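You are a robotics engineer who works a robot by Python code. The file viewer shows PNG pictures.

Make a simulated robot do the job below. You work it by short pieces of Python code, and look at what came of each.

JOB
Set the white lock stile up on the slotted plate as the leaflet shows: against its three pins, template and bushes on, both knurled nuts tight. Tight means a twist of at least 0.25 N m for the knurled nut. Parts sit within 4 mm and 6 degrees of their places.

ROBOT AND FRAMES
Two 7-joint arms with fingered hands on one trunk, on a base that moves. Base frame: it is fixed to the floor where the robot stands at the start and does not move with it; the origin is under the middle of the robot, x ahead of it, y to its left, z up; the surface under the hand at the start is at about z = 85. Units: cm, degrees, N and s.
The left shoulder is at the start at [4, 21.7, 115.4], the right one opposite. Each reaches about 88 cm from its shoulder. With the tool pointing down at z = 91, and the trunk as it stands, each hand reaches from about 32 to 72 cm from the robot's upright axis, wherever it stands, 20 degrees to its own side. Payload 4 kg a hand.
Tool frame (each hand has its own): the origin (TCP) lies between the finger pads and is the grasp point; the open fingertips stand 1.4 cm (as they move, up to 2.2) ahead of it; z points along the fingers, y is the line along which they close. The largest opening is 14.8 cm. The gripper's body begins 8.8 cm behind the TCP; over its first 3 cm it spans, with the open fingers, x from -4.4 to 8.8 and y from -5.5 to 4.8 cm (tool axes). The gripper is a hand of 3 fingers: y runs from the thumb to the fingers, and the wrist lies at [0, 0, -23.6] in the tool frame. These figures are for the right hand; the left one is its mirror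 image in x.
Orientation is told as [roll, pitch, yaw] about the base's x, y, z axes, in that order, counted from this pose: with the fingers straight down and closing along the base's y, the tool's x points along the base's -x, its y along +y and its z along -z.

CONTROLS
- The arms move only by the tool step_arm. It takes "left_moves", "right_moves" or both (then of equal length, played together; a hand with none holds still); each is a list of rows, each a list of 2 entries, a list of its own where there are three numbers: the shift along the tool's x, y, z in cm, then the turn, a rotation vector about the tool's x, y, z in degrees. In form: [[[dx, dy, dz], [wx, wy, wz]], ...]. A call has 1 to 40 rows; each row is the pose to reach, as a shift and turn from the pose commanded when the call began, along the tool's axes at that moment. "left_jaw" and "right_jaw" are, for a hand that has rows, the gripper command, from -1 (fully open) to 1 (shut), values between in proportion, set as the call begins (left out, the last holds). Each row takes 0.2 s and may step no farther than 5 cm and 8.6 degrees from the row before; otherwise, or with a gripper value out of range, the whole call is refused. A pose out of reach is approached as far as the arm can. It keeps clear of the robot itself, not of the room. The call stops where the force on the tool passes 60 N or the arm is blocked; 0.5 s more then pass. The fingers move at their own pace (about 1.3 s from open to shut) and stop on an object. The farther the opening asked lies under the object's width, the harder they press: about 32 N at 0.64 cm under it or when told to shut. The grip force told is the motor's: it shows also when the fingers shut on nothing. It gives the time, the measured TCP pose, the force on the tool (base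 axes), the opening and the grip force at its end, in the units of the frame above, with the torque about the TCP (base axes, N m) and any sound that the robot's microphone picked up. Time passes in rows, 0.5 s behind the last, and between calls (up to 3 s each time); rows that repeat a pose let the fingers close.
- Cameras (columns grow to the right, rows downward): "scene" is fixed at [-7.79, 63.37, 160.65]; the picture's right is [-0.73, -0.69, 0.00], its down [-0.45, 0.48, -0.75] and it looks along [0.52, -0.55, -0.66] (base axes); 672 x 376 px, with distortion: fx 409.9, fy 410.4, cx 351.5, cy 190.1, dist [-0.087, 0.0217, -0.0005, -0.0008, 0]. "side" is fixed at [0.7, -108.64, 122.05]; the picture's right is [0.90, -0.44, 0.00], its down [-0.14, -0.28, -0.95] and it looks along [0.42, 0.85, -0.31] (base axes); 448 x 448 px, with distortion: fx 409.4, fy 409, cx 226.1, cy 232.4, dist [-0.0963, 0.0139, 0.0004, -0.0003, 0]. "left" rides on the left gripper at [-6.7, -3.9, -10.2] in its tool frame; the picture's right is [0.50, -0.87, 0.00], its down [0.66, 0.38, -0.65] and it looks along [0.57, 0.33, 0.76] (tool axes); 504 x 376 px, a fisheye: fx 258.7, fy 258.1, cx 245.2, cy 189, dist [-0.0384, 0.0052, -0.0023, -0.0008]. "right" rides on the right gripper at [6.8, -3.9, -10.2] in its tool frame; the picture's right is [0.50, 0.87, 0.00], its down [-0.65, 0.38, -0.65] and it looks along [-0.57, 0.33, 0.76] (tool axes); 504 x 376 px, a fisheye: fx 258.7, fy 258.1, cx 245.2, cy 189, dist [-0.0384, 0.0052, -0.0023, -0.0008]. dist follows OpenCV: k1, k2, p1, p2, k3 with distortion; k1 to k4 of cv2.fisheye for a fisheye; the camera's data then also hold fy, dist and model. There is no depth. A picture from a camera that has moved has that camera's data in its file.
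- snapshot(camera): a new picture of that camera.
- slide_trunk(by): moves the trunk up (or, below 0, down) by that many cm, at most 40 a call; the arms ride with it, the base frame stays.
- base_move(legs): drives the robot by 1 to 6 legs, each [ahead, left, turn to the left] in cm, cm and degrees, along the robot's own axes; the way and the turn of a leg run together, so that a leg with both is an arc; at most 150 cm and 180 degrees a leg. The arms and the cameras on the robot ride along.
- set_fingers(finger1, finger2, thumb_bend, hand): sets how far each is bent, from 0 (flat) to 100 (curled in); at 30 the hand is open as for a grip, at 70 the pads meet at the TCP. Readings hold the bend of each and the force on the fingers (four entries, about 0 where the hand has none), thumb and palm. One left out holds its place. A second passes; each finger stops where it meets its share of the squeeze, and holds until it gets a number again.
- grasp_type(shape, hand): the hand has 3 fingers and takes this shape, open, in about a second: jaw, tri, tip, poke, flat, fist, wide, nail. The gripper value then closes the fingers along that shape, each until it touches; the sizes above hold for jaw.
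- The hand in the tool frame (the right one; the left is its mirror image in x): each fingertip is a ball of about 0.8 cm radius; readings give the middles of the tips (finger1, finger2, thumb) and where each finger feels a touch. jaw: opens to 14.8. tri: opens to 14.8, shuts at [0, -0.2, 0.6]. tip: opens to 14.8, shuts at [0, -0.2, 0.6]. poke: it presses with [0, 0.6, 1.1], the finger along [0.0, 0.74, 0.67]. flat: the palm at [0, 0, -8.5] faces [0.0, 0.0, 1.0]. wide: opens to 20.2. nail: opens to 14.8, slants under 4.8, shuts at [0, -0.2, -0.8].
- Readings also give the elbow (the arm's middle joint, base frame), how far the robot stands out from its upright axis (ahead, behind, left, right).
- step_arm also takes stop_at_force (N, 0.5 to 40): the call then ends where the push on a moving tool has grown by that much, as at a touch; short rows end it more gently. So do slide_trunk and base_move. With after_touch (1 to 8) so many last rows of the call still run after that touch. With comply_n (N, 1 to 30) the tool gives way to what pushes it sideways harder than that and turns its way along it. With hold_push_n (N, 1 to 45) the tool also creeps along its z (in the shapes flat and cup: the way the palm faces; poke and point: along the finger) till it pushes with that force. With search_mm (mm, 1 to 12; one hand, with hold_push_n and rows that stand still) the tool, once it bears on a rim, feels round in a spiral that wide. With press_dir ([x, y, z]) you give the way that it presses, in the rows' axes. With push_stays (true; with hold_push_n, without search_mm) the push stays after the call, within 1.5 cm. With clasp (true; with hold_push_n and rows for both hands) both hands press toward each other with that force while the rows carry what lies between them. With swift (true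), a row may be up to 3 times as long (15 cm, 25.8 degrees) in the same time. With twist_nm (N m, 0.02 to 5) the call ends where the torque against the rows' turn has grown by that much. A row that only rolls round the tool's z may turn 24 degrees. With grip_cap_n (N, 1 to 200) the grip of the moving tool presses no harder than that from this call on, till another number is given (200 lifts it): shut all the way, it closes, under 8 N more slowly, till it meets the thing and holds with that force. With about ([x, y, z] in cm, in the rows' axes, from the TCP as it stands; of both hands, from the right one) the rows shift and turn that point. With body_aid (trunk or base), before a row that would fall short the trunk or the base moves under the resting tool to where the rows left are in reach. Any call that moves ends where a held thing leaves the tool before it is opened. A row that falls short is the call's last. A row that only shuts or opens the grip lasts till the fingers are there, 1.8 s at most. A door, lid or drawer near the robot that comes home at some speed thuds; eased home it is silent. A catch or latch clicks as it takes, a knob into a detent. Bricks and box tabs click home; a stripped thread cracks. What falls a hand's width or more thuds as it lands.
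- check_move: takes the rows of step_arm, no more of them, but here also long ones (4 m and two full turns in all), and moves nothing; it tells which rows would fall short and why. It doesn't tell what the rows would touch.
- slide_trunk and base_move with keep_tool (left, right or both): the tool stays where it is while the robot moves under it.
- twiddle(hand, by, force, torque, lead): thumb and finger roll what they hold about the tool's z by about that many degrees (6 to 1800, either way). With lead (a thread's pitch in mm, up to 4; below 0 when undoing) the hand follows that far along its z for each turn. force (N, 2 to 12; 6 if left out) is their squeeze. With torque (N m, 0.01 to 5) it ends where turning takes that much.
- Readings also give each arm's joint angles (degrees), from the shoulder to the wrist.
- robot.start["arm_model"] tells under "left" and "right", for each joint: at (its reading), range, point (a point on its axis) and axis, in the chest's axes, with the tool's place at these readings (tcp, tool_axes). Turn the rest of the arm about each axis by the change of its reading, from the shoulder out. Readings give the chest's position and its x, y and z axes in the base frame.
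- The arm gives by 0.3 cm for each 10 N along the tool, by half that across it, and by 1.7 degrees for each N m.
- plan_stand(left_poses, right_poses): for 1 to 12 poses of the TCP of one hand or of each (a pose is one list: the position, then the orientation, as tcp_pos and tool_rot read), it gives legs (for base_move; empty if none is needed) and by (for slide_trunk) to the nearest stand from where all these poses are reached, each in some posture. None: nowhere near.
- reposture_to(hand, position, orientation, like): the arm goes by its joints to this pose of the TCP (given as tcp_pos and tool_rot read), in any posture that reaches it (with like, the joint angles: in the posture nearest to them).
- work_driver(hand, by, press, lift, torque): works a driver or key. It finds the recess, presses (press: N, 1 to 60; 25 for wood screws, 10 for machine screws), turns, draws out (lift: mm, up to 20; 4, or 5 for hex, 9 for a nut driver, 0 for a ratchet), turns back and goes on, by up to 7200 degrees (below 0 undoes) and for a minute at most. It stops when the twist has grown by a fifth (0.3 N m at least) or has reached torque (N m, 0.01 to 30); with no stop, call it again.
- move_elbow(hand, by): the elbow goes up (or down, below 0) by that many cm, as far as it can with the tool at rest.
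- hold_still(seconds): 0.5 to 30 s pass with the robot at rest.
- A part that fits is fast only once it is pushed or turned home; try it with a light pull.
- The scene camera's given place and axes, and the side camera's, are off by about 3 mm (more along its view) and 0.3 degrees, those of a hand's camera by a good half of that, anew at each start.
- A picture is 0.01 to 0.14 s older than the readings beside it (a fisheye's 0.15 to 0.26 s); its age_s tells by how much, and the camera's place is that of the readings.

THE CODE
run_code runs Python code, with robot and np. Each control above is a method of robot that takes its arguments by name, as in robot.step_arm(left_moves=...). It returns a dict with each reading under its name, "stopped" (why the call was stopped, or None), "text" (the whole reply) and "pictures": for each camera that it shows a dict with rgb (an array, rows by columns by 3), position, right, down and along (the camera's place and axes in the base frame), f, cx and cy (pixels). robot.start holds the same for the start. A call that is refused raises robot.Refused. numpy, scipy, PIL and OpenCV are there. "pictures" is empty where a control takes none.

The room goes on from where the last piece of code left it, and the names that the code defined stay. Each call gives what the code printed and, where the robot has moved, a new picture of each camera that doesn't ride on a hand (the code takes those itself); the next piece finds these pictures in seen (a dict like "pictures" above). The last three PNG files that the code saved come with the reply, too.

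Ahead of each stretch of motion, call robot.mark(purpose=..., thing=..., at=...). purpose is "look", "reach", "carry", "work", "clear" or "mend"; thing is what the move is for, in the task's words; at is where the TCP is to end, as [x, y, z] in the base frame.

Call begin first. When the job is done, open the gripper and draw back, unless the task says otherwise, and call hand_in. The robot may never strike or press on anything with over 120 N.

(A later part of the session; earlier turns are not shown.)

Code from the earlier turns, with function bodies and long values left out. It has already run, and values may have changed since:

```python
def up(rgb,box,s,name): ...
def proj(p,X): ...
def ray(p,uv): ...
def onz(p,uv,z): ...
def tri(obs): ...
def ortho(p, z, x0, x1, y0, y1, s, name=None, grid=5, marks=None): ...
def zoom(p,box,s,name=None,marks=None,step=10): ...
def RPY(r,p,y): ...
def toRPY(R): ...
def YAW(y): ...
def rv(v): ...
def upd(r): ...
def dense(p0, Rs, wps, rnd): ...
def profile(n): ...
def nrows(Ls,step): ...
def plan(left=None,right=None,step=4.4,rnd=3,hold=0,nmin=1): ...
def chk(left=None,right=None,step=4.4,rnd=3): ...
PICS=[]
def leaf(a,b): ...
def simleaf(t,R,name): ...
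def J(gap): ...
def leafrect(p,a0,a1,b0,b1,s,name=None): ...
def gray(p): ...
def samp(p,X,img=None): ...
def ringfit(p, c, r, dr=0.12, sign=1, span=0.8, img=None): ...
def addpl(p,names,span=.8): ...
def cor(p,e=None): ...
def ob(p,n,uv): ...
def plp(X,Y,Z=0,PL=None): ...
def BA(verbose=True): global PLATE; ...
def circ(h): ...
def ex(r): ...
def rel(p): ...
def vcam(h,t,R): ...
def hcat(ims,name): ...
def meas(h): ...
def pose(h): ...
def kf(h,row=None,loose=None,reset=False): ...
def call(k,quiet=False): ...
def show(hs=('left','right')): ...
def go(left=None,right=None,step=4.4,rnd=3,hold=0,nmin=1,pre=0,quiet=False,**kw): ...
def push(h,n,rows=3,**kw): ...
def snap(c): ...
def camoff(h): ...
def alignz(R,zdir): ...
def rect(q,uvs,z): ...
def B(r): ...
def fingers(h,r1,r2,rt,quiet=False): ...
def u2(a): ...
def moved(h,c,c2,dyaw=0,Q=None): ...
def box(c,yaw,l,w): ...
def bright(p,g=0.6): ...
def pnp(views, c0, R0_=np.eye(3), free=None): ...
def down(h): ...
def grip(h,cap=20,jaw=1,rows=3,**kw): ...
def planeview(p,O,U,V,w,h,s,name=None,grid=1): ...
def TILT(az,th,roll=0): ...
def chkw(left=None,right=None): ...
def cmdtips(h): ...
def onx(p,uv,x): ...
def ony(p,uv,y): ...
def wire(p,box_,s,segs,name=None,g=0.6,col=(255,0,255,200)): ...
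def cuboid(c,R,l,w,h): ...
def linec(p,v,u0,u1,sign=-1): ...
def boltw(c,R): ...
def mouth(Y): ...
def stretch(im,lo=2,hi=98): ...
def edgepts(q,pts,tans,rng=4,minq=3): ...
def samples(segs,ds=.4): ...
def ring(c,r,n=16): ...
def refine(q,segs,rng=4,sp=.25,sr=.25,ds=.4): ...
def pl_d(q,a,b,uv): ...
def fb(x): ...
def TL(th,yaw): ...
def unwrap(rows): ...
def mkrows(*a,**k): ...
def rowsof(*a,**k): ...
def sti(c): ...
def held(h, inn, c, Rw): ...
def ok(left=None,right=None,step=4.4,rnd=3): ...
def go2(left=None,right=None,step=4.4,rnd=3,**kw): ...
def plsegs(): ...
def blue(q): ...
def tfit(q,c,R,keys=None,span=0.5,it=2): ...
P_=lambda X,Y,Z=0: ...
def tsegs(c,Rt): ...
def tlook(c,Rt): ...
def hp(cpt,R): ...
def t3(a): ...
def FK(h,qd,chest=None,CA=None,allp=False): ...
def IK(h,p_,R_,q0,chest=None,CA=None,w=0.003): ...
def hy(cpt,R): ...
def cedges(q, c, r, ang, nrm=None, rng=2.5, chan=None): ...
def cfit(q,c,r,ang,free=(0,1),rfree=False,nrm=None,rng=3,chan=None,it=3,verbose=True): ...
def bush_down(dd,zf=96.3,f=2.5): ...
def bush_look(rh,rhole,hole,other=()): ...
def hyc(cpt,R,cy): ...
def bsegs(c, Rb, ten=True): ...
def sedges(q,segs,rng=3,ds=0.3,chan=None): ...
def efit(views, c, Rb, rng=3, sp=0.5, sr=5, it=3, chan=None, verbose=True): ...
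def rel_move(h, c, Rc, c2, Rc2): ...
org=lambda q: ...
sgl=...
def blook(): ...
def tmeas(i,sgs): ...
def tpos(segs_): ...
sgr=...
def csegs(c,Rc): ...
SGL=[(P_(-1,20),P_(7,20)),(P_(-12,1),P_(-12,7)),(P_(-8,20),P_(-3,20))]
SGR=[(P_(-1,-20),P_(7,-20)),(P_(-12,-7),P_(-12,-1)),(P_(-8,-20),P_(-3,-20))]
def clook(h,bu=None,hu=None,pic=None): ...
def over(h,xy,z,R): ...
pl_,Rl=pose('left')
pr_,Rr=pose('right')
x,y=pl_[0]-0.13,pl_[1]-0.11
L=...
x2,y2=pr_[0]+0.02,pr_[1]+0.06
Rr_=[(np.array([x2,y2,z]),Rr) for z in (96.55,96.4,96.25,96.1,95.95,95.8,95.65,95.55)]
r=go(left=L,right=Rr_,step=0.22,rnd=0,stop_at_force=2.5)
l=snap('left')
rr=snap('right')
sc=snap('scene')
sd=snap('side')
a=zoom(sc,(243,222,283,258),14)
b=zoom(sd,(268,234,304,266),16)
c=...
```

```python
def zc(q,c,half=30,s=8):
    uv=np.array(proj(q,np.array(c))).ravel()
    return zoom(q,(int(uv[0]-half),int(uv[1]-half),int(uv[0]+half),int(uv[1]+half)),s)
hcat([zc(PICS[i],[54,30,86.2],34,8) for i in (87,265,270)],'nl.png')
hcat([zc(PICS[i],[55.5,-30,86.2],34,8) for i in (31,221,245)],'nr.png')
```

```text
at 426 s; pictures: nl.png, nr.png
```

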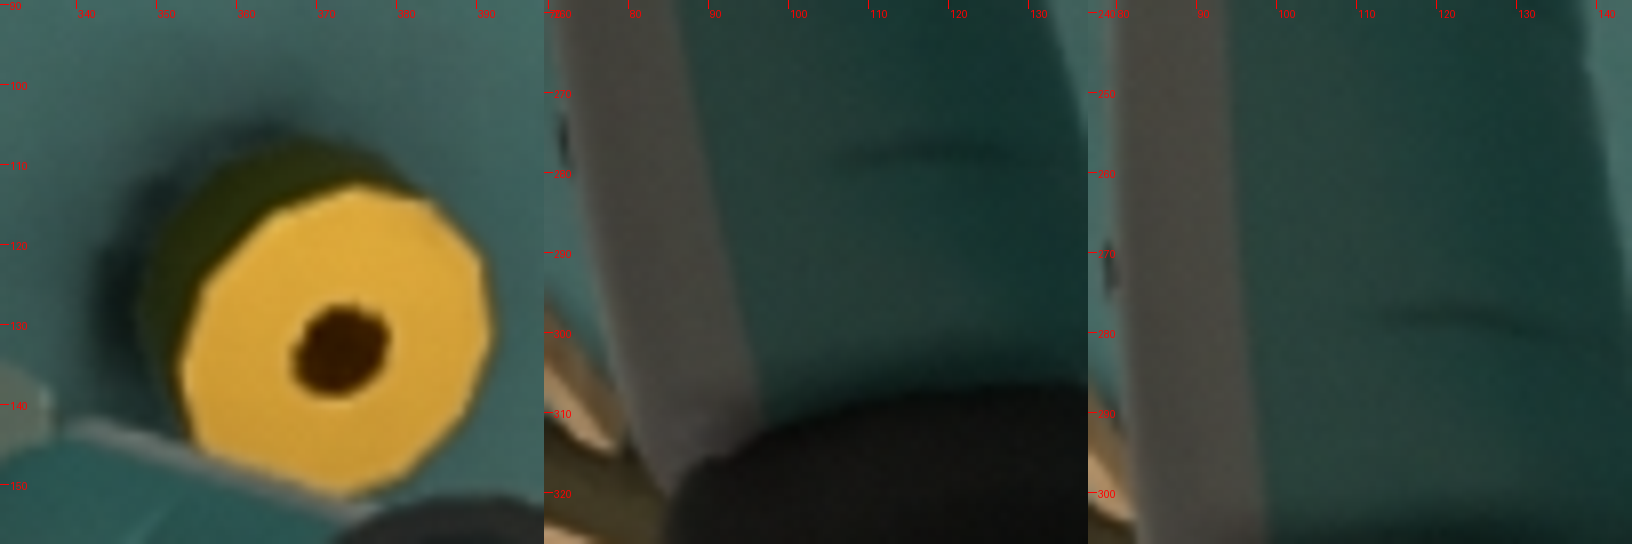

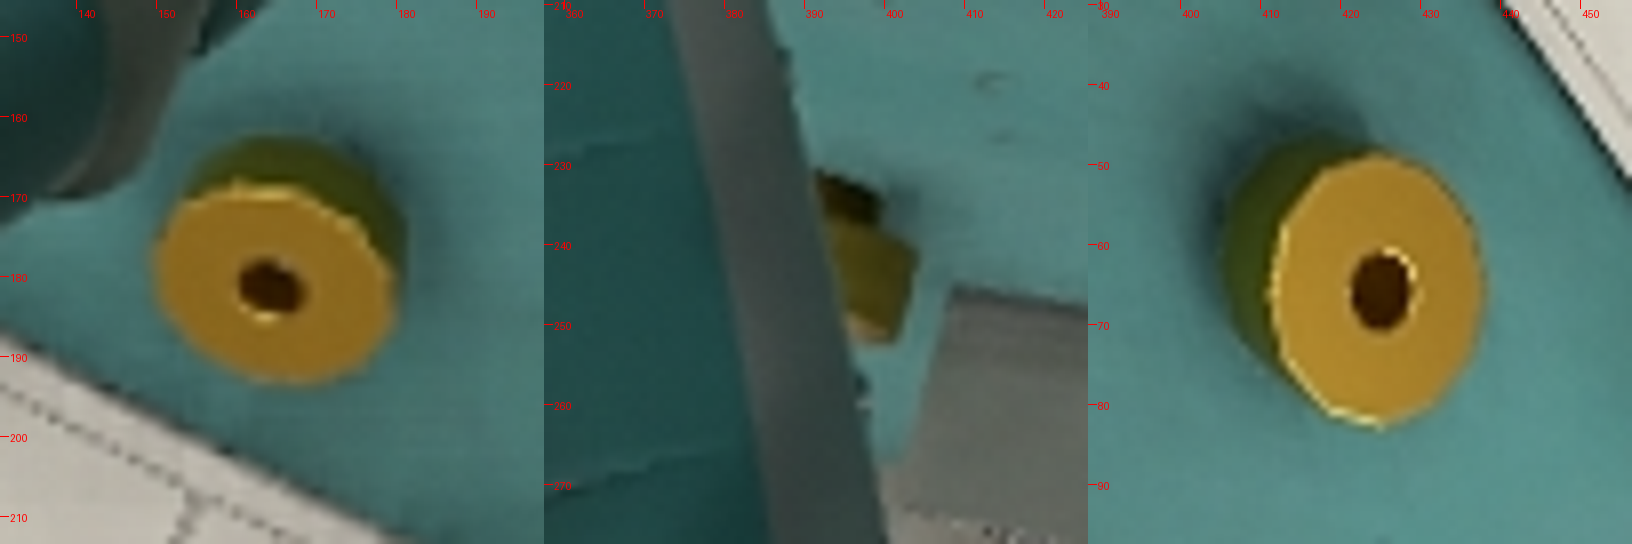

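```python
def rayq(q,uv):
    a=np.array(onz(q,uv,80.0)); o=np.array(q['position'],float); d=a-o; return o,d/np.linalg.norm(d)
def tri(obs):
    M=np.zeros((3,3)); b=np.zeros(3)
    for q,uv in obs:
        o,d=rayq(q,uv); P=np.eye(3)-np.outer(d,d); w=1/max(np.linalg.norm(o-np.array([55,0,86])),1)**0*1
        M+=P; b+=P@o
    X=np.linalg.solve(M,b)
    return X,[np.round(np.array(proj(q,X)).ravel()-uv,1) for q,uv in obs]
import functools
try:
    C=cor
    print(tri([(cor(PICS[31]),(164.5,181.3)),(cor(PICS[245]),(425,65.7))]))
except Exception as e: print('e',e)
print(tri([(PICS[31],(164.5,181.3)),(PICS[245],(425,65.7))]))
print(tri([(PICS[31],(164.5,181.3)),(PICS[245],(425,65.7)),(sd,(284,246.3)),(sc,(408.8,135.4))]))
print(tri([(PICS[87],(373,133)),(sc,(262.4,238.7))]))
hcat([zc(PICS[i],[54,30,86.2],30,8) for i in (34,68,249)],'nl.png')
```

```text
(array([ 55.63178017, -30.1050584 ,  86.62796632]), [array([-0.5,  0.4]), array([-0.7, -0. ])])
(array([ 55.53942273, -30.0749713 ,  86.43388626]), [array([ 0.1, -0.1]), array([ 0.2, -0. ])])
(array([ 55.20417885, -29.91992444,  87.09386752]), [array([1.2, 2.4]), array([1.2, 3.1]), array([0. , 1.1]), array([-0.4,  0.1])])
(array([53.56104985, 30.07909898, 87.14459058]), [array([ 1.4, -1.5]), array([-0.8,  0.1])])
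at 426 s; pictures: nl.png
```

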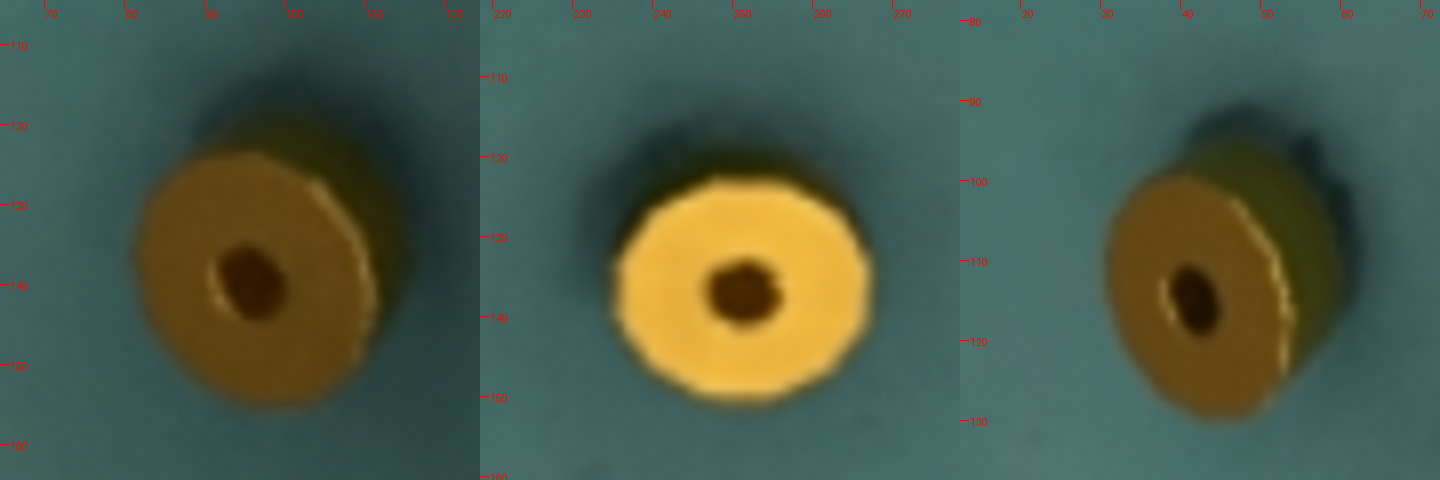

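```python
obsL=[(PICS[87],(373,133)),(PICS[34],(95.6,139.6)),(PICS[68],(251.3,136.7)),(PICS[249],(41.6,114.9))]
XL,e=tri([(cor(q),uv) for q,uv in obsL]); print(XL,e)
print(tri(obsL))
for z in (86.9,87.1):
    print(z,[np.round(onz(cor(q),uv,z),2) for q,uv in obsL],np.round(onz(sc,(262.4,238.7),z),2))
    print(z,[np.round(onz(cor(q),uv,z),2) for q,uv in [(PICS[31],(164.5,181.3)),(PICS[245],(425,65.7))]],np.round(onz(sc,(408.8,135.4),z),2))
def nutsegs(c,rw=1.8,hw=1.2,rc=1.0,H=2.0,R=np.eye(3)):
    S=[]
    for r_,z in ((rw,0),(rw,-hw),(rc,-H),(0.5,0)):
        n=12 if r_==rw else 12
        P=[np.array(c)+R@np.array([r_*np.cos(t),r_*np.sin(t),z]) for t in np.linspace(0,2*np.pi,n+1)]
        S+=[(P[i],P[i+1]) for i in range(n)]
    return S
def wc(q,c,segs,half=30,s=8):
    uv=np.array(proj(q,np.array(c))).ravel()
    return wire(q,(int(uv[0]-half),int(uv[1]-half),int(uv[0]+half),int(uv[1]+half)),s,segs)
ims=[]
for q,uv in ((cor(PICS[87]),(373,133)),(cor(PICS[249]),(41.6,114.9)),(cor(PICS[245]),(425,65.7))):
    c=np.array(onz(q,uv,86.95)); ims.append(wc(q,c,nutsegs(c),32,8))
hcat(ims,'nl.png')
c=np.array([55.25,-29.9,86.95])
hcat([wc(cor(PICS[221]),c,nutsegs(c),25,12),wc(sd,c,nutsegs(c),15,20)],'nr.png')
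```

```text
[53.62478009 30.09227368 86.80939728] [array([-0.3, -2.8]), array([-1.4,  2.4]), array([-0.4,  0.1]), array([ 0.3, -0.8])]
(array([53.62339883, 30.08140025, 86.89106152]), [array([-0.4, -3.1]), array([-1.4,  2.4]), array([-0.4,  0.4]), array([ 0.3, -0.8])])
86.9 [array([53.57, 30.31, 86.9 ]), array([53.72, 29.68, 86.9 ]), array([53.67, 30.02, 86.9 ]), array([53.58, 30.11, 86.9 ])] [53.66 29.82 86.9 ]
86.9 [array([ 55.3 , -30.13,  86.9 ]), array([ 55.62, -29.97,  86.9 ])] [ 55.3  -30.29  86.9 ]
87.1 [array([53.69, 30.21, 87.1 ]), array([53.73, 29.52, 87.1 ]), array([53.77, 29.97, 87.1 ]), array([53.53, 29.89, 87.1 ])] [53.49 29.91 87.1 ]
87.1 [array([ 55.12, -30.16,  87.1 ]), array([ 55.56, -29.82,  87.1 ])] [ 55.13 -30.03  87.1 ]
at 426 s; pictures: nl.png, nr.png
```

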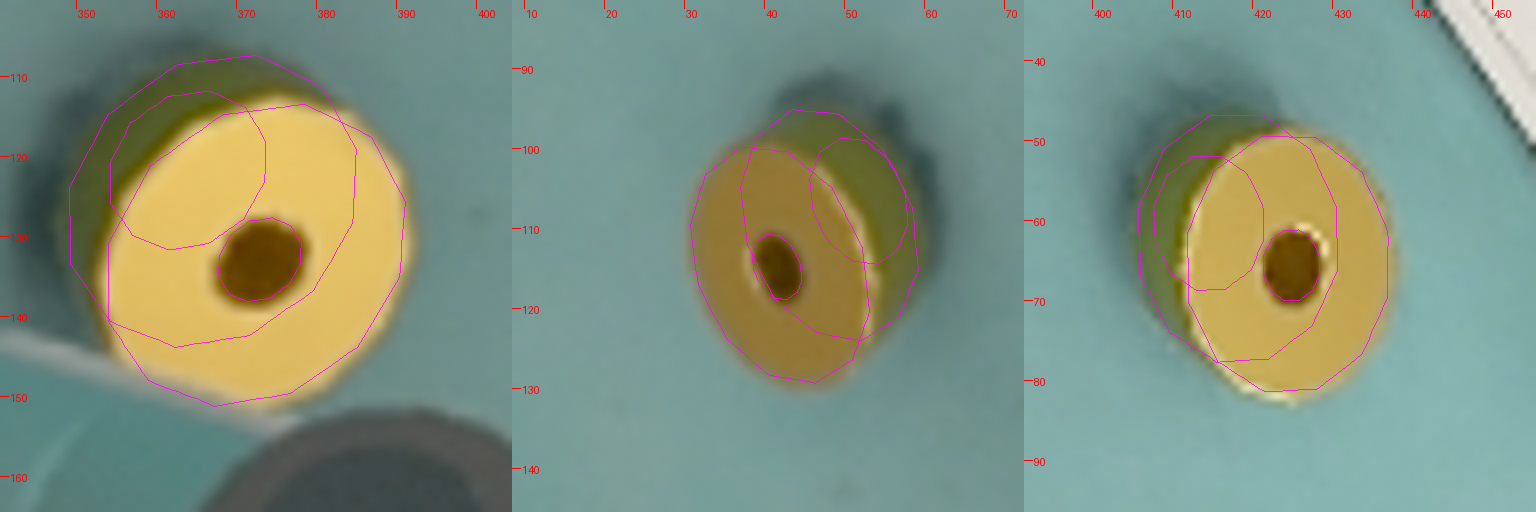

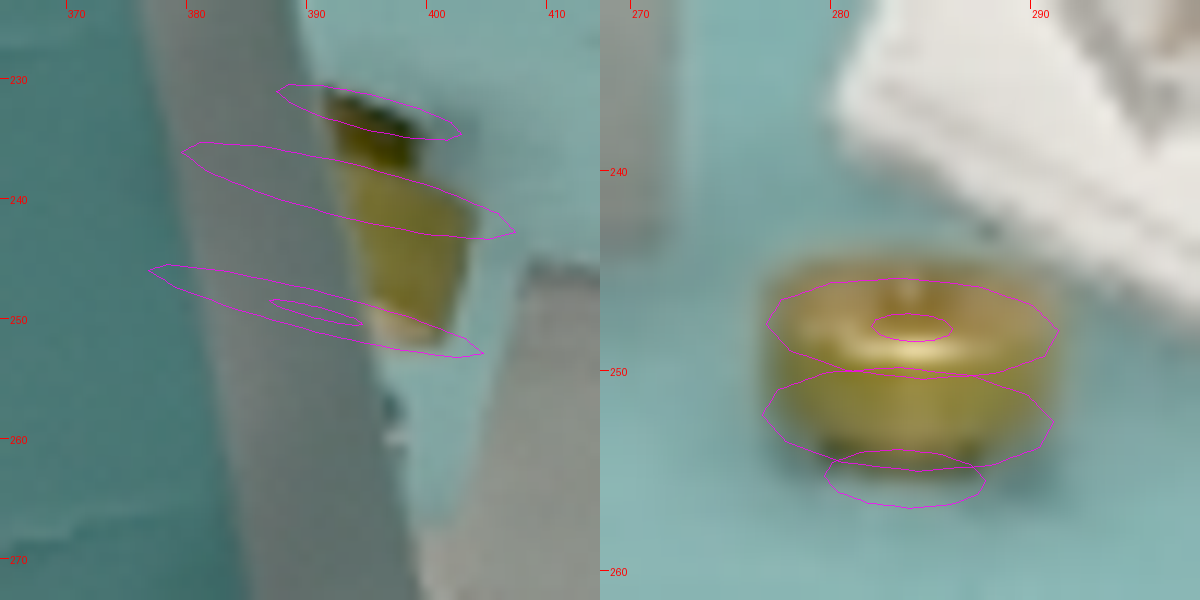

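```python
NL=np.array([53.63,30.05,86.95]); NR=np.array([55.4,-30.05,86.95])
print([ (j['at'],j['range']) for j in (robot.start['arm_model']['left']['joints'] if 'joints' in robot.start['arm_model']['left'] else [])])
pl_,Rl=pose('left'); pr_,Rr=pose('right')
robot.mark(purpose='clear',thing='washers',at=[float(pl_[0]),float(pl_[1]),99.0])
L=[(pl_+[0,0,1.6],Rl),(pl_+[0.2,0.4,3.3],Rl)]
R_=[(pr_+[0,0,1.6],Rr),(pr_+[0.2,-0.4,3.3],Rr)]
r=go(left=L,right=R_,step=1.7,rnd=0,pre=2,left_jaw=J(3.2),right_jaw=J(3.2))
l=snap('left'); rr=snap('right')
a=zoom(l,(195,90,305,200),7); b=zoom(rr,(190,85,300,195),7)
hcat([a,b],'w.png')
```

```text
[]
left est [42.87 10.35 98.89] [-0.   0.3 44.9] pos [42.84, 10.38, 98.87] F [0.4, 0.8, -0.4] T [0.0, -0.01, 0.0] gap 3.11 grip 0.1
   tips [[-2.05, 1.15, -0.8], [2.04, 1.23, -0.87], [0.0, -2.39, -0.82]] ff [0.0, 0.0, 0.1, 0.1, 0.0, 0.1] q [120.4, 48.6, -100.6, 116.0, -103.7, 113.0, -1.6] elb [34.93, 37.59, 120.38]
right est [ 42.8  -15.45  98.85] [-0.000e+00 -1.000e-01  1.498e+02] pos [42.82, -15.52, 98.82] F [0.0, 0.2, 0.1] T [0.0, -0.03, 0.02] gap 3.12 grip 0.0
   tips [[2.04, 1.2, -0.76], [-1.98, 1.29, -0.81], [0.01, -2.39, -0.82]] ff [0.0, 0.0, 0.0, 0.0, 0.0, 0.0] q [116.5, 14.7, -100.6, 90.8, -97.3, 104.4, -34.4] elb [25.36, -37.91, 122.98]
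at 428 s; pictures: scene, side, w.png
```

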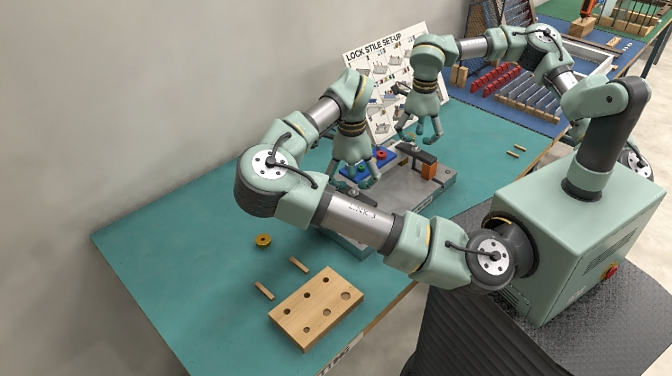

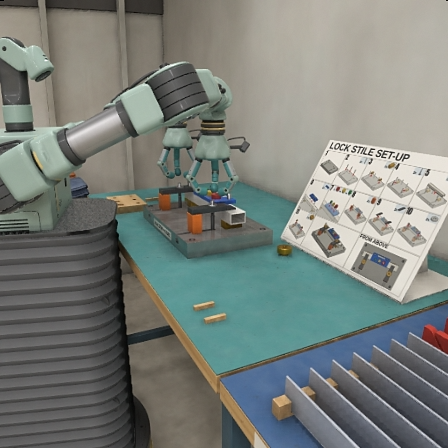

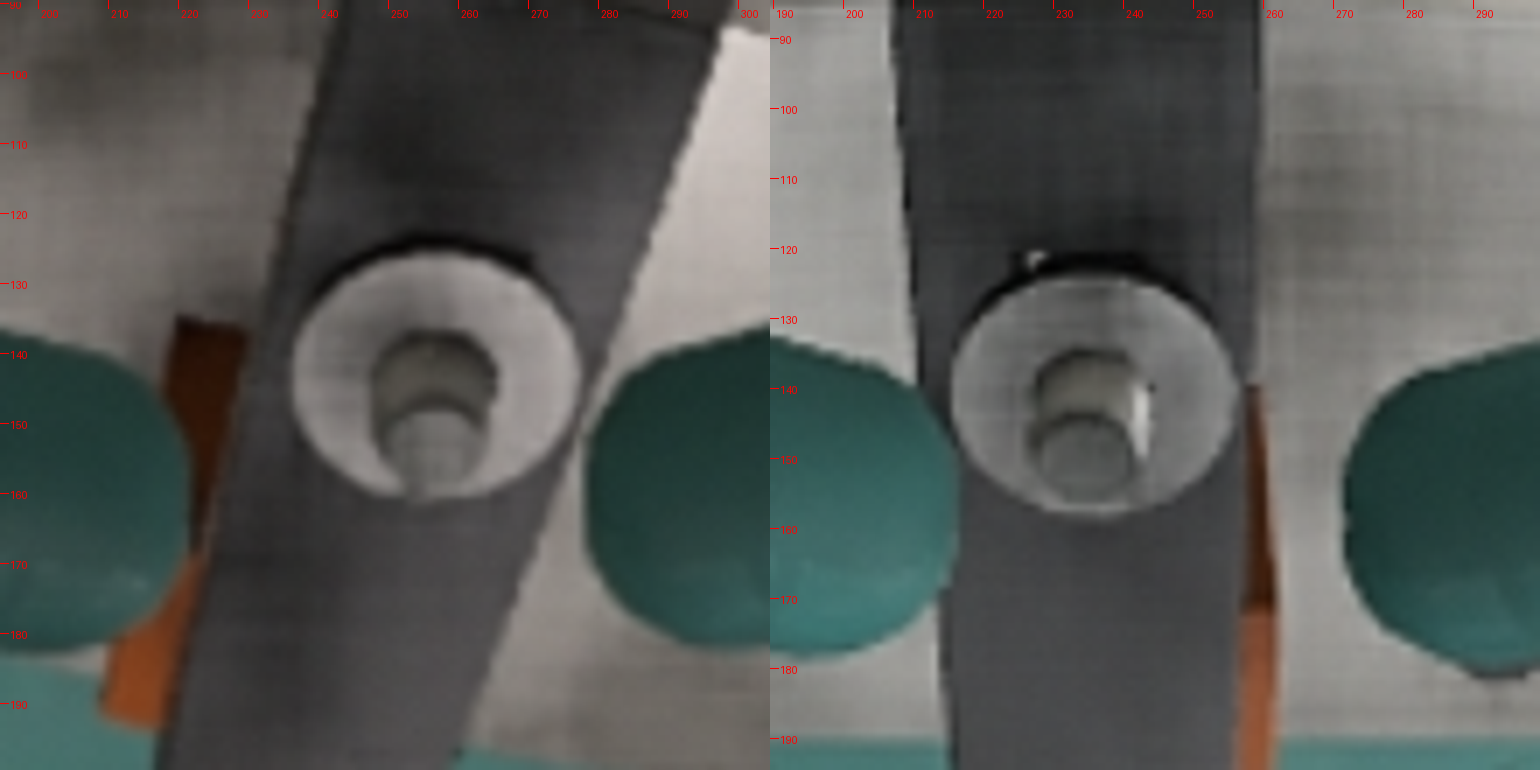

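```python
bl,br=l,rr
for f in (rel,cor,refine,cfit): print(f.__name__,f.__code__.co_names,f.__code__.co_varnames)
for q,uv,uw,h in ((bl,(256.3,154.3),(256.7,143.3),'left'),(br,(234.6,150.3),(235.3,140.7),'right')):
    for nm,qq in (('raw',q),('rel',rel(q)),('cor',cor(q))):
        try: print(h,nm,np.round(qq['position'],2),np.round(onz(qq,uv,96.87),2),np.round(onz(qq,uw,95.65),2))
        except Exception as e: print(nm,e)
print(robot.start['arm_model']['left'].keys() if isinstance(robot.start['arm_model']['left'],dict) else robot.start['arm_model']['left'])
```

```text
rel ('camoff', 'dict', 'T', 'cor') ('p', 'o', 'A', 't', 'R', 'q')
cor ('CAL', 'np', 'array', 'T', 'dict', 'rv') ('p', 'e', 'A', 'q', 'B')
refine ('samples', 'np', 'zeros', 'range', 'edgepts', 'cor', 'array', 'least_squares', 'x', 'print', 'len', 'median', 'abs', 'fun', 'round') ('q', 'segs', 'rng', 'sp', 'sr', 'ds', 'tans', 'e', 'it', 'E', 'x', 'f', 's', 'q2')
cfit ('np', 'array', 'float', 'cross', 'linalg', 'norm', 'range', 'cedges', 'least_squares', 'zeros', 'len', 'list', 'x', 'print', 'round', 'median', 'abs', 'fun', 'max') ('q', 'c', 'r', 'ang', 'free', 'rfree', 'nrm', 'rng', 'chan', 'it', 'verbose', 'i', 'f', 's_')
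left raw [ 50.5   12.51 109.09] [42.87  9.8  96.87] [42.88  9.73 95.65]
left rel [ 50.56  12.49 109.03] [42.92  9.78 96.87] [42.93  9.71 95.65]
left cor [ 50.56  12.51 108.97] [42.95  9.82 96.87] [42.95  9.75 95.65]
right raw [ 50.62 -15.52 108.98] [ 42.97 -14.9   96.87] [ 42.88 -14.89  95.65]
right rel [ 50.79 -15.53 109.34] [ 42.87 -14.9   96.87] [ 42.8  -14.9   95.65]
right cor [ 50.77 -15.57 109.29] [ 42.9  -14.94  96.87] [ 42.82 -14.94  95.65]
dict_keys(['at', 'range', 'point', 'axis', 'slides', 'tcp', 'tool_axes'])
at 428 s; pictures: none, as the robot has not moved
```

```python
print(robot.start['arm_model']['left']['range'],robot.start['arm_model']['right']['range'])
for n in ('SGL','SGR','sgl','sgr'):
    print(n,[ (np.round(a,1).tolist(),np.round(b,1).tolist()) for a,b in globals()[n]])
a=wire(cor(bl),(0,0,504,376),2,sgl); b=wire(cor(br),(0,0,504,376),2,sgr)
hcat([a,b],'f.png')
```

```text
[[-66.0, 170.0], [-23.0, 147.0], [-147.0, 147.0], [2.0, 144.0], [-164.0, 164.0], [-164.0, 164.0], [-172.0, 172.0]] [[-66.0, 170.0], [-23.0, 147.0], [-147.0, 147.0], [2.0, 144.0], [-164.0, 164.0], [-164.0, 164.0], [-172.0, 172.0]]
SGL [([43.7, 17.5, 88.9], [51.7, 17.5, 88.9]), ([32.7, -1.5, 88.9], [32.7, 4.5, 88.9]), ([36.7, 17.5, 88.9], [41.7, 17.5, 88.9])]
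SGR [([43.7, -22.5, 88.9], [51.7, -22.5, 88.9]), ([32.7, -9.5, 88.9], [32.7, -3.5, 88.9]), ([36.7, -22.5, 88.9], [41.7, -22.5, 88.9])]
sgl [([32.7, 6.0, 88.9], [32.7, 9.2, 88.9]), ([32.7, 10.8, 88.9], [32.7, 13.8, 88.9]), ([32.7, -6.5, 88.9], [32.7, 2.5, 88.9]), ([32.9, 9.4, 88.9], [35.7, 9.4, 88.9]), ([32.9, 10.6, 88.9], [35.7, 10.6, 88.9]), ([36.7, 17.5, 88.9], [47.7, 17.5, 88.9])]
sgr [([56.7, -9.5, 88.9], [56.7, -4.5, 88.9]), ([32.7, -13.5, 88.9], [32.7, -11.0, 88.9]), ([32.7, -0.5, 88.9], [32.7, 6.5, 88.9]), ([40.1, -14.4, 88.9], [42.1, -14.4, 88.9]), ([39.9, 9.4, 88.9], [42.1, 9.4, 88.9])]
at 428 s; pictures: none, as the robot has not moved
```

```python
print(type(a),getattr(a,'size',None))
a=wire(cor(bl),(0,0,504,376),2,SGL+sgl,'fa.png'); b=wire(cor(br),(0,0,504,376),2,SGR+sgr,'fb.png')
```

```text
<class 'PIL.Image.Image'> (1008, 752)
at 428 s; pictures: fa.png, fb.png
```

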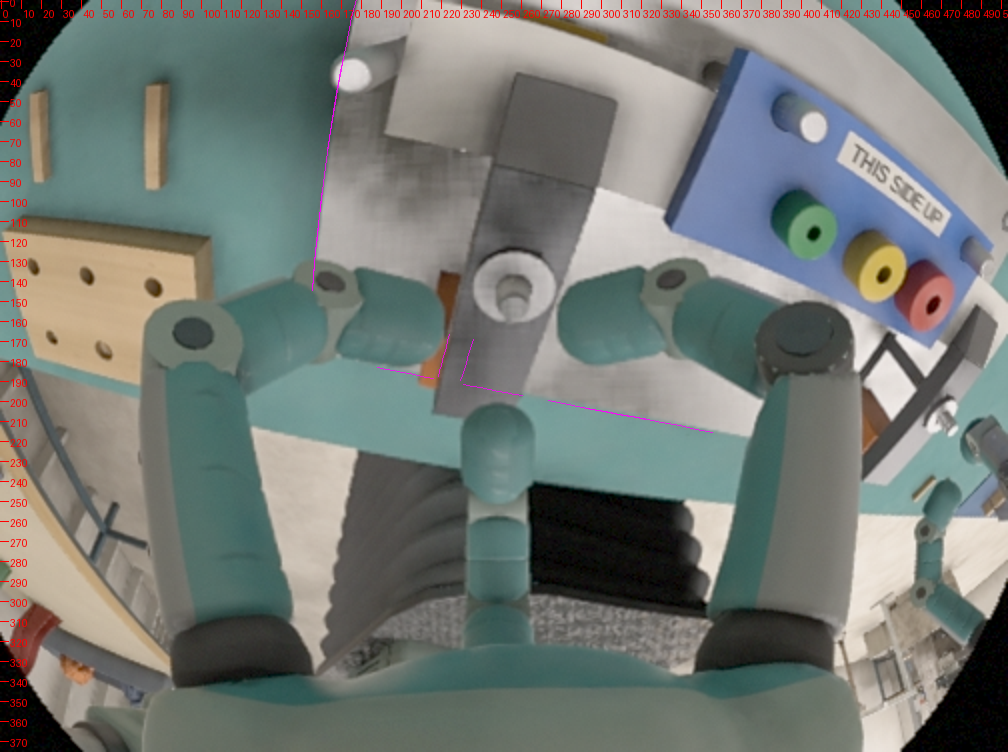

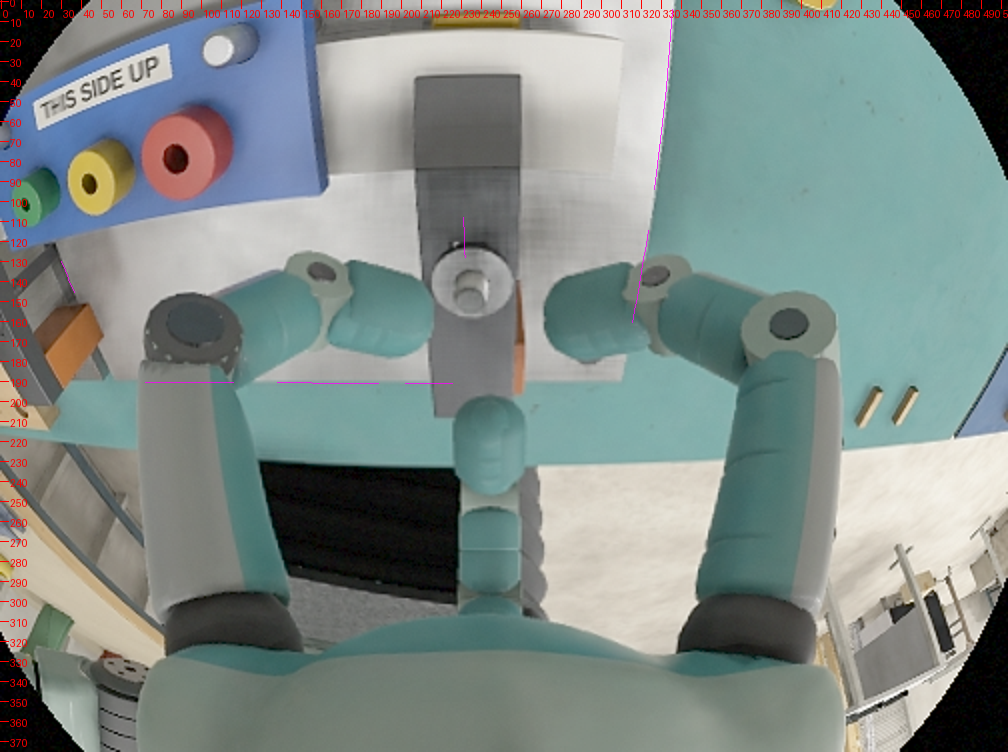

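```python
BL=np.array(onz(cor(bl),(256.3,154.3),96.87)); BR=np.array(onz(cor(br),(234.6,150.3),96.87))
robot.mark(purpose='reach',thing='knurled nuts',at=[53.63,30.05,86.9])
RLn=YAW(45); RRn=YAW(120)
L=[(np.array([47.5,19.5,99.2]),RLn),(np.array([52.6,28.5,95.5]),RLn),(np.array([53.6,30.05,92.5]),RLn)]
R_=[(np.array([47.5,-22.0,99.0]),YAW(136)),(np.array([52.5,-28.5,95.5]),YAW(123)),(np.array([54.0,-30.0,92.5]),RRn)]
r=go2(left=L,right=R_)
for h in ('left','right'):
    r=robot.grasp_type(shape='tip',hand=h); upd(r)
show()
l=snap('left'); rr=snap('right')
hcat([wire(cor(l),(120,20,400,260),3,nutsegs(NL)),wire(cor(rr),(120,20,400,260),3,nutsegs(NR))],'n1.png')
```

```text
left est [53.52 30.15 92.48] [-0.  -0.1 44.9] pos [53.44, 30.25, 92.46] F [-0.5, 0.3, 0.3] T [0.02, 0.0, -0.01] gap 3.11 grip 0.0
   tips [[-2.05, 1.15, -0.8], [2.04, 1.23, -0.87], [0.0, -2.39, -0.82]] ff [0.0, 0.1, 0.0, 0.0, 0.0, 0.0] q [119.8, 66.0, -115.1, 93.7, -114.9, 111.7, -41.7] elb [29.74, 45.64, 114.88]
right est [ 54.01 -29.99  92.36] [  0.2   0.  120.3] pos [54.02, -29.98, 92.3] F [0.2, -0.7, 0.3] T [0.04, 0.01, 0.0] gap 3.12 grip 0.1
   tips [[2.04, 1.2, -0.76], [-1.98, 1.29, -0.81], [0.01, -2.39, -0.82]] ff [0.0, 0.0, 0.1, 0.0, 0.0, 0.1] q [107.4, 15.9, -110.2, 59.3, -100.5, 103.8, -37.8] elb [27.31, -39.11, 116.89]
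left est [53.52 30.15 92.48] [-0.  -0.1 44.9] pos [53.44, 30.22, 92.47] F [0.1, -0.1, -0.6] T [-0.04, -0.03, -0.02] gap 14.66 grip 0.0
   tips [[-7.09, 4.08, 0.59], [7.06, 4.06, 0.59], [0.02, -8.24, 0.58]] ff [0.1, 0.0, 0.1, 0.0, 0.0, 0.0] q [119.8, 65.9, -115.1, 93.7, -114.9, 111.7, -41.7] elb [29.74, 45.64, 114.88]
right est [ 54.01 -29.99  92.36] [  0.2   0.  120.3] pos [54.03, -29.98, 92.33] F [0.1, 0.2, -0.3] T [-0.01, 0.01, 0.01] gap 14.46 grip 0.1
   tips [[6.97, 4.06, 0.6], [-6.95, 4.03, 0.53], [0.09, -8.04, 0.7]] ff [0.0, 0.1, 0.1, 0.0, 0.0, 0.0] q [107.4, 15.9, -110.2, 59.3, -100.5, 103.8, -37.8] elb [27.38, -39.24, 117.29]
at 432 s; pictures: scene, side, n1.png
```

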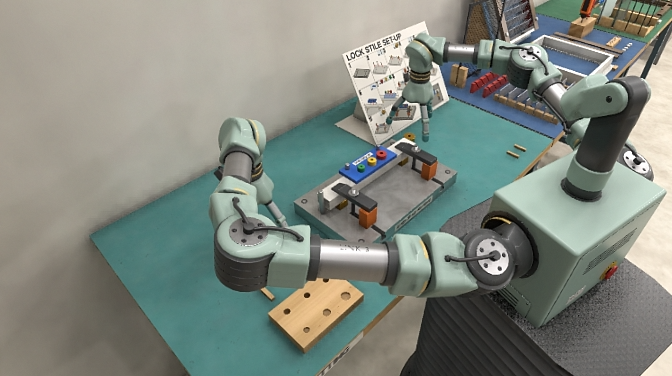

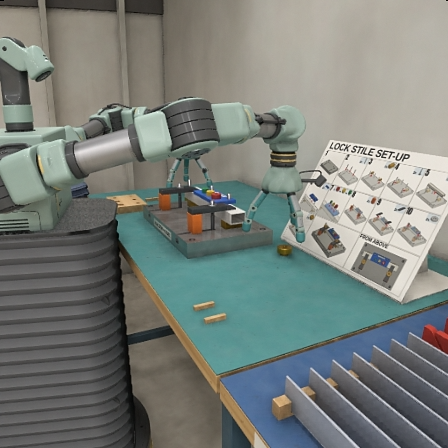

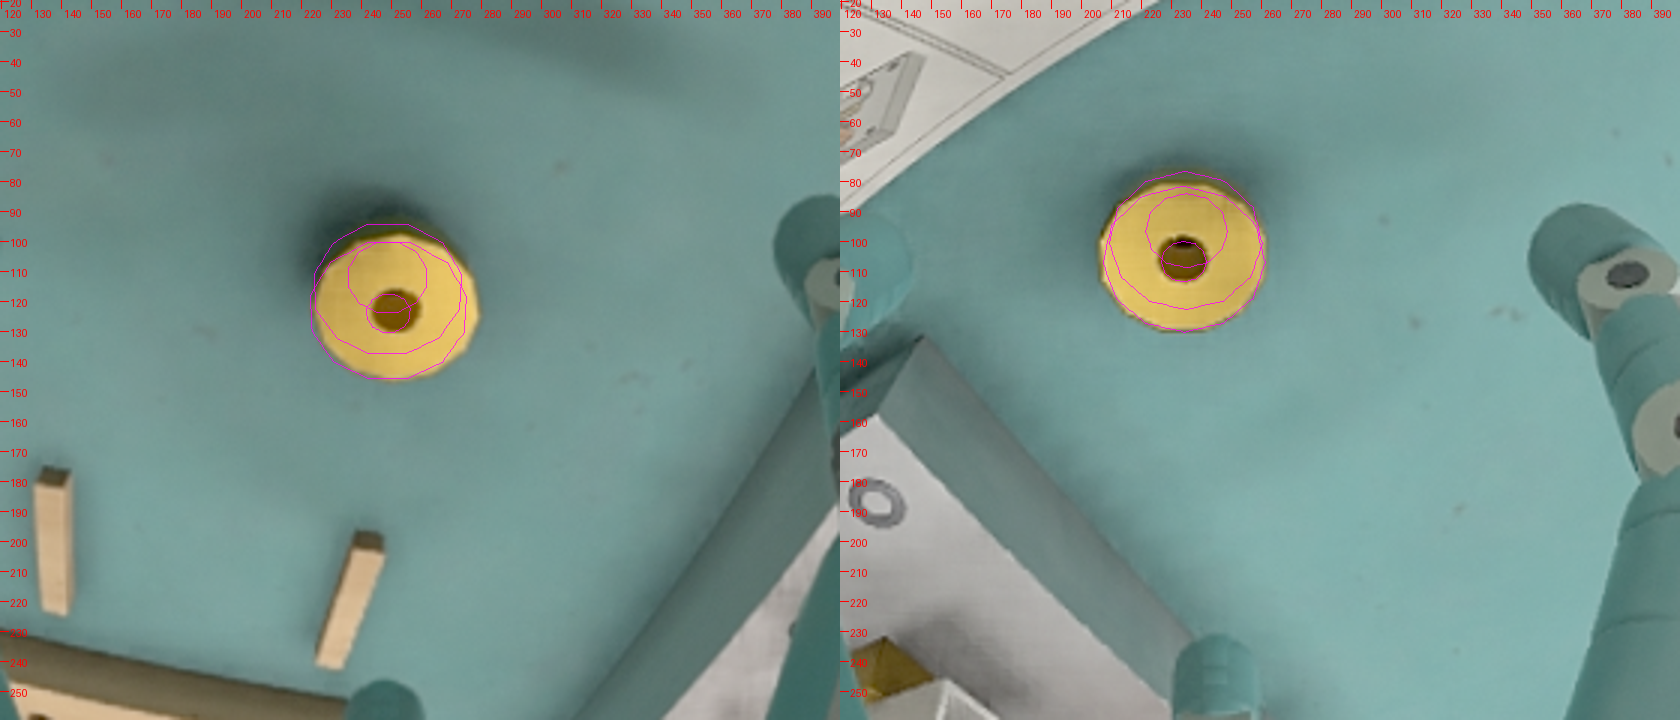

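```python
import cv2
from scipy.ndimage import map_coordinates
def nutfit(q,c0,z=86.95):
    im=q['rgb'].astype(float); Y=(im[...,0]-im[...,2])
    c=np.array(c0,float)
    for it in range(3):
        ths=np.radians(np.arange(0,360,3)); rs=np.linspace(1.4,2.3,46); P=[]
        for t in ths:
            X=np.c_[c[0]+rs*np.cos(t),c[1]+rs*np.sin(t),np.full_like(rs,z)]
            uv=np.array(proj(q,X)); v=map_coordinates(im[...,0],[uv[:,1],uv[:,0]],order=1)
            g=-np.gradient(v); k=np.argmax(g); w=np.clip(g[max(k-5,0):k+6],0,None)**2
            P.append((w*rs[max(k-5,0):k+6]).sum()/w.sum())
        P=np.array(P); M=np.c_[np.ones_like(ths),np.cos(ths),np.sin(ths),np.cos(12*ths),np.sin(12*ths)]
        x=np.linalg.lstsq(M,P,rcond=None)[0]; c[:2]+=x[1:3]
    return c,x[0],np.degrees(np.arctan2(x[4],x[3]))/12,np.hypot(x[3],x[4]),np.std(P-M@x)
fl=nutfit(rel(l),NL); fr=nutfit(rel(rr),NR); print(fl); print(fr)
```

```text
(array([53.75619082, 29.84370487, 86.95      ]), np.float64(1.814165885011856), np.float64(12.158380989144552), np.float64(0.02139607478035463), np.float64(0.01302199832290137))
(array([ 55.57458154, -30.08988912,  86.95      ]), np.float64(1.794410954039501), np.float64(14.784267635082946), np.float64(0.026267390402084506), np.float64(0.0158931909133357))
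at 432 s; pictures: none, as the robot has not moved
```

```python
NL=fl[0]; NR=fr[0]
RLn=YAW(57); RRn=YAW(120)
def ctr(c,R,z,inn=(0,0.1)):
    o=R@np.array([inn[0],inn[1],0]); return np.array([c[0]-o[0],c[1]-o[1],z])
L=[(ctr(NL,RLn,89.6),RLn),(ctr(NL,RLn,86.93),RLn)]
R_=[(ctr(NR,RRn,89.6),RRn),(ctr(NR,RRn,86.93),RRn)]
r=go2(left=L,right=R_,step=1.0,rnd=0,left_jaw=J(5.4),right_jaw=J(5.4),grip_cap_n=12,stop_at_force=8)
l=snap('left'); rr=snap('right')
hcat([wire(rel(l),(160,90,340,250),4,nutsegs(NL)),wire(rel(rr),(160,90,340,250),4,nutsegs(NR))],'n2.png')
```

```text
left est [53.88 29.69 86.94] [ 0.1  0.  57.1] pos [53.93, 29.57, 86.96] F [-0.2, -0.6, 0.1] T [0.02, -0.02, -0.02] gap 5.31 grip 0.1
   tips [[-2.96, 1.72, 0.6], [2.94, 1.72, 0.65], [0.0, -3.45, 0.6]] ff [0.0, 0.0, 0.0, 0.0, 0.1, 0.0] q [110.6, 66.3, -112.4, 94.7, -114.8, 103.7, -24.3] elb [30.56, 45.61, 112.28]
right est [ 55.76 -30.08  86.98] [-1.000e-01 -1.000e-01  1.199e+02] pos [55.87, -30.12, 87.03] F [0.4, -0.8, -0.8] T [0.01, 0.0, 0.01] gap 5.46 grip 0.0
   tips [[2.97, 1.66, 0.62], [-3.0, 1.64, 0.62], [0.06, -3.51, 0.66]] ff [0.1, 0.1, 0.0, 0.0, 0.1, 0.0] q [101.2, 13.5, -110.1, 53.6, -101.0, 99.0, -37.8] elb [28.57, -37.95, 113.37]
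at 436 s; pictures: scene, side, n2.png
```

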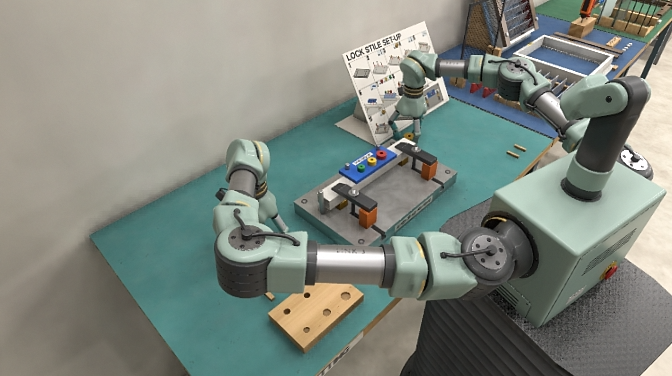

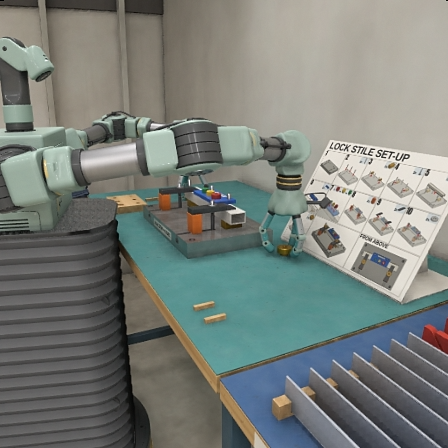

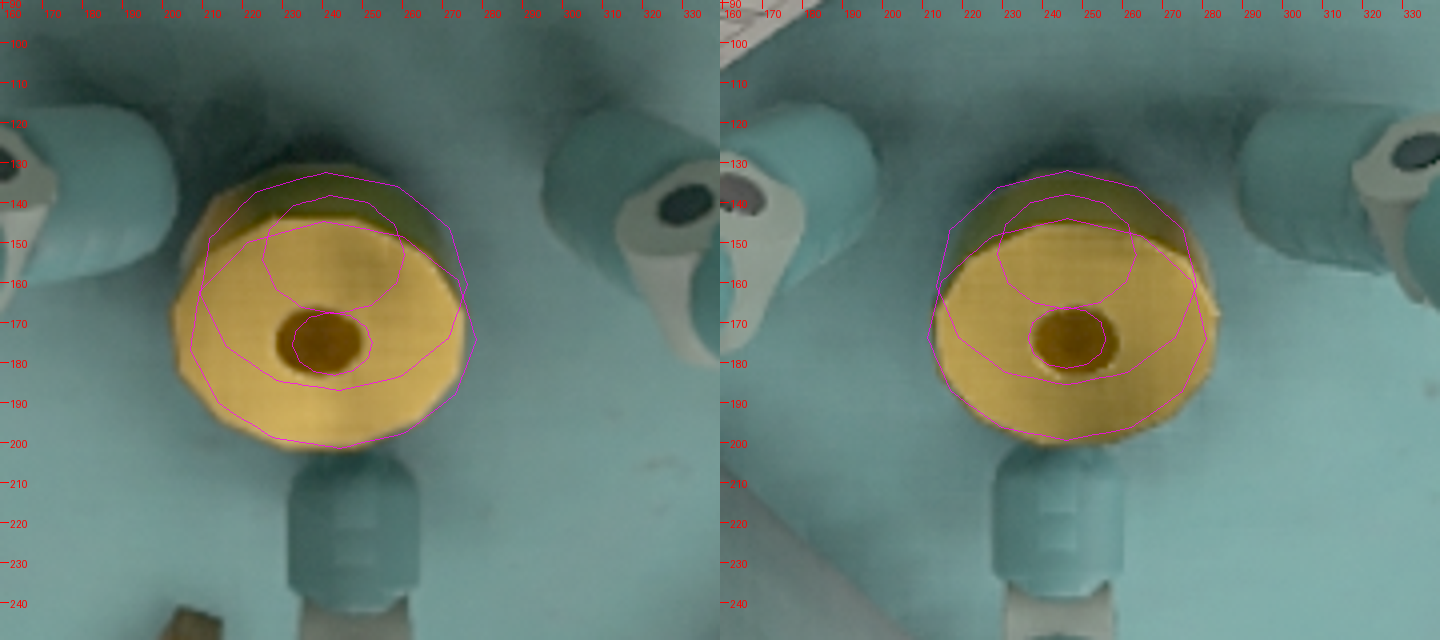

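```python
fl=nutfit(rel(l),NL); fr=nutfit(rel(rr),NR); print(fl); print(fr)
pl_,Rl=pose('left'); pr_,Rr=pose('right')
print(Rl.T@(fl[0]-pl_),Rr.T@(fr[0]-pr_))
r=go(left=[(ctr(fl[0],Rl,86.93,(0,0.03)),Rl)],right=[(ctr(fr[0],Rr,86.93,(0,0.03)),Rr)],hold=5,left_jaw=1,right_jaw=1,grip_cap_n=12)
l=snap('left'); rr=snap('right')
fl=nutfit(rel(l),fl[0]); fr=nutfit(rel(rr),fr[0]); print(fl); print(fr)
pl_,Rl=pose('left'); pr_,Rr=pose('right')
print(Rl.T@(fl[0]-pl_),Rr.T@(fr[0]-pr_))
hcat([wire(rel(l),(160,90,340,250),4,nutsegs(fl[0])),wire(rel(rr),(160,90,340,250),4,nutsegs(fr[0]))],'n3.png')
```

```text
(array([53.70105377, 30.00550361, 86.95      ]), np.float64(1.821703435373312), np.float64(11.594191733964381), np.float64(0.028741911049510425), np.float64(0.03272813055108469))
(array([ 55.46610758, -30.1627366 ,  86.95      ]), np.float64(1.8006848770796435), np.float64(-14.89527578905385), np.float64(0.018737774280967706), np.float64(0.02693970489571028))
[-0.16980195  0.32567713 -0.0053375 ] [-0.06938696  0.29410159  0.02514548]
   left_mean force [0.25, 0.03, -0.07]
   left_touch [[-1.69, 1.06, 0.59], [1.59, 0.86, 0.55], [0.08, -1.71, 0.63]]
   right_mean force [0.29, 0.34, 0.12]
   right_touch [[1.43, 0.85, 0.5], [-1.57, 0.83, 0.44], [0.08, -1.88, 0.5]]
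left est [53.71 29.95 86.91] [ 0.1 -0.  57.2] pos [53.68, 29.86, 86.88] F [0.3, 0.2, 0.3] T [0.01, -0.03, -0.02] gap 2.97 grip 8.2
   tips [[-2.24, 1.3, 0.57], [1.99, 1.23, 0.43], [-0.03, -2.2, 0.63]] ff [8.9, 6.7, 0.0, 0.0, 8.9, 0.1] q [110.9, 66.8, -112.5, 95.2, -115.1, 104.0, -24.4] elb [30.24, 46.02, 112.58]
right est [ 55.48 -30.12  86.92] [-1.000e-01 -1.000e-01  1.199e+02] pos [55.45, -30.05, 86.9] F [-0.7, 0.6, -0.3] T [-0.03, 0.01, 0.05] gap 3.43 grip 12.2
   tips [[2.0, 1.12, 0.45], [-2.0, 1.16, 0.61], [0.01, -2.4, 0.54]] ff [10.3, 10.3, 0.0, 0.0, 10.2, 0.1] q [101.3, 14.5, -110.0, 55.6, -101.2, 98.6, -36.7] elb [28.37, -38.56, 113.79]
(array([53.71063453, 30.02325798, 86.95      ]), np.float64(1.8248095673957196), np.float64(12.181945841830952), np.float64(0.026895534400236353), np.float64(0.01668613122138883))
(array([ 55.51110806, -30.06925837,  86.95      ]), np.float64(1.8088116222742368), np.float64(-14.678061771485424), np.float64(0.028249386926755937), np.float64(0.026143519879304356))
[-0.06558971  0.04222764 -0.0370889 ] [-0.02359687 -0.05162127 -0.0298388 ]
at 438 s; pictures: scene, side, n3.png
```

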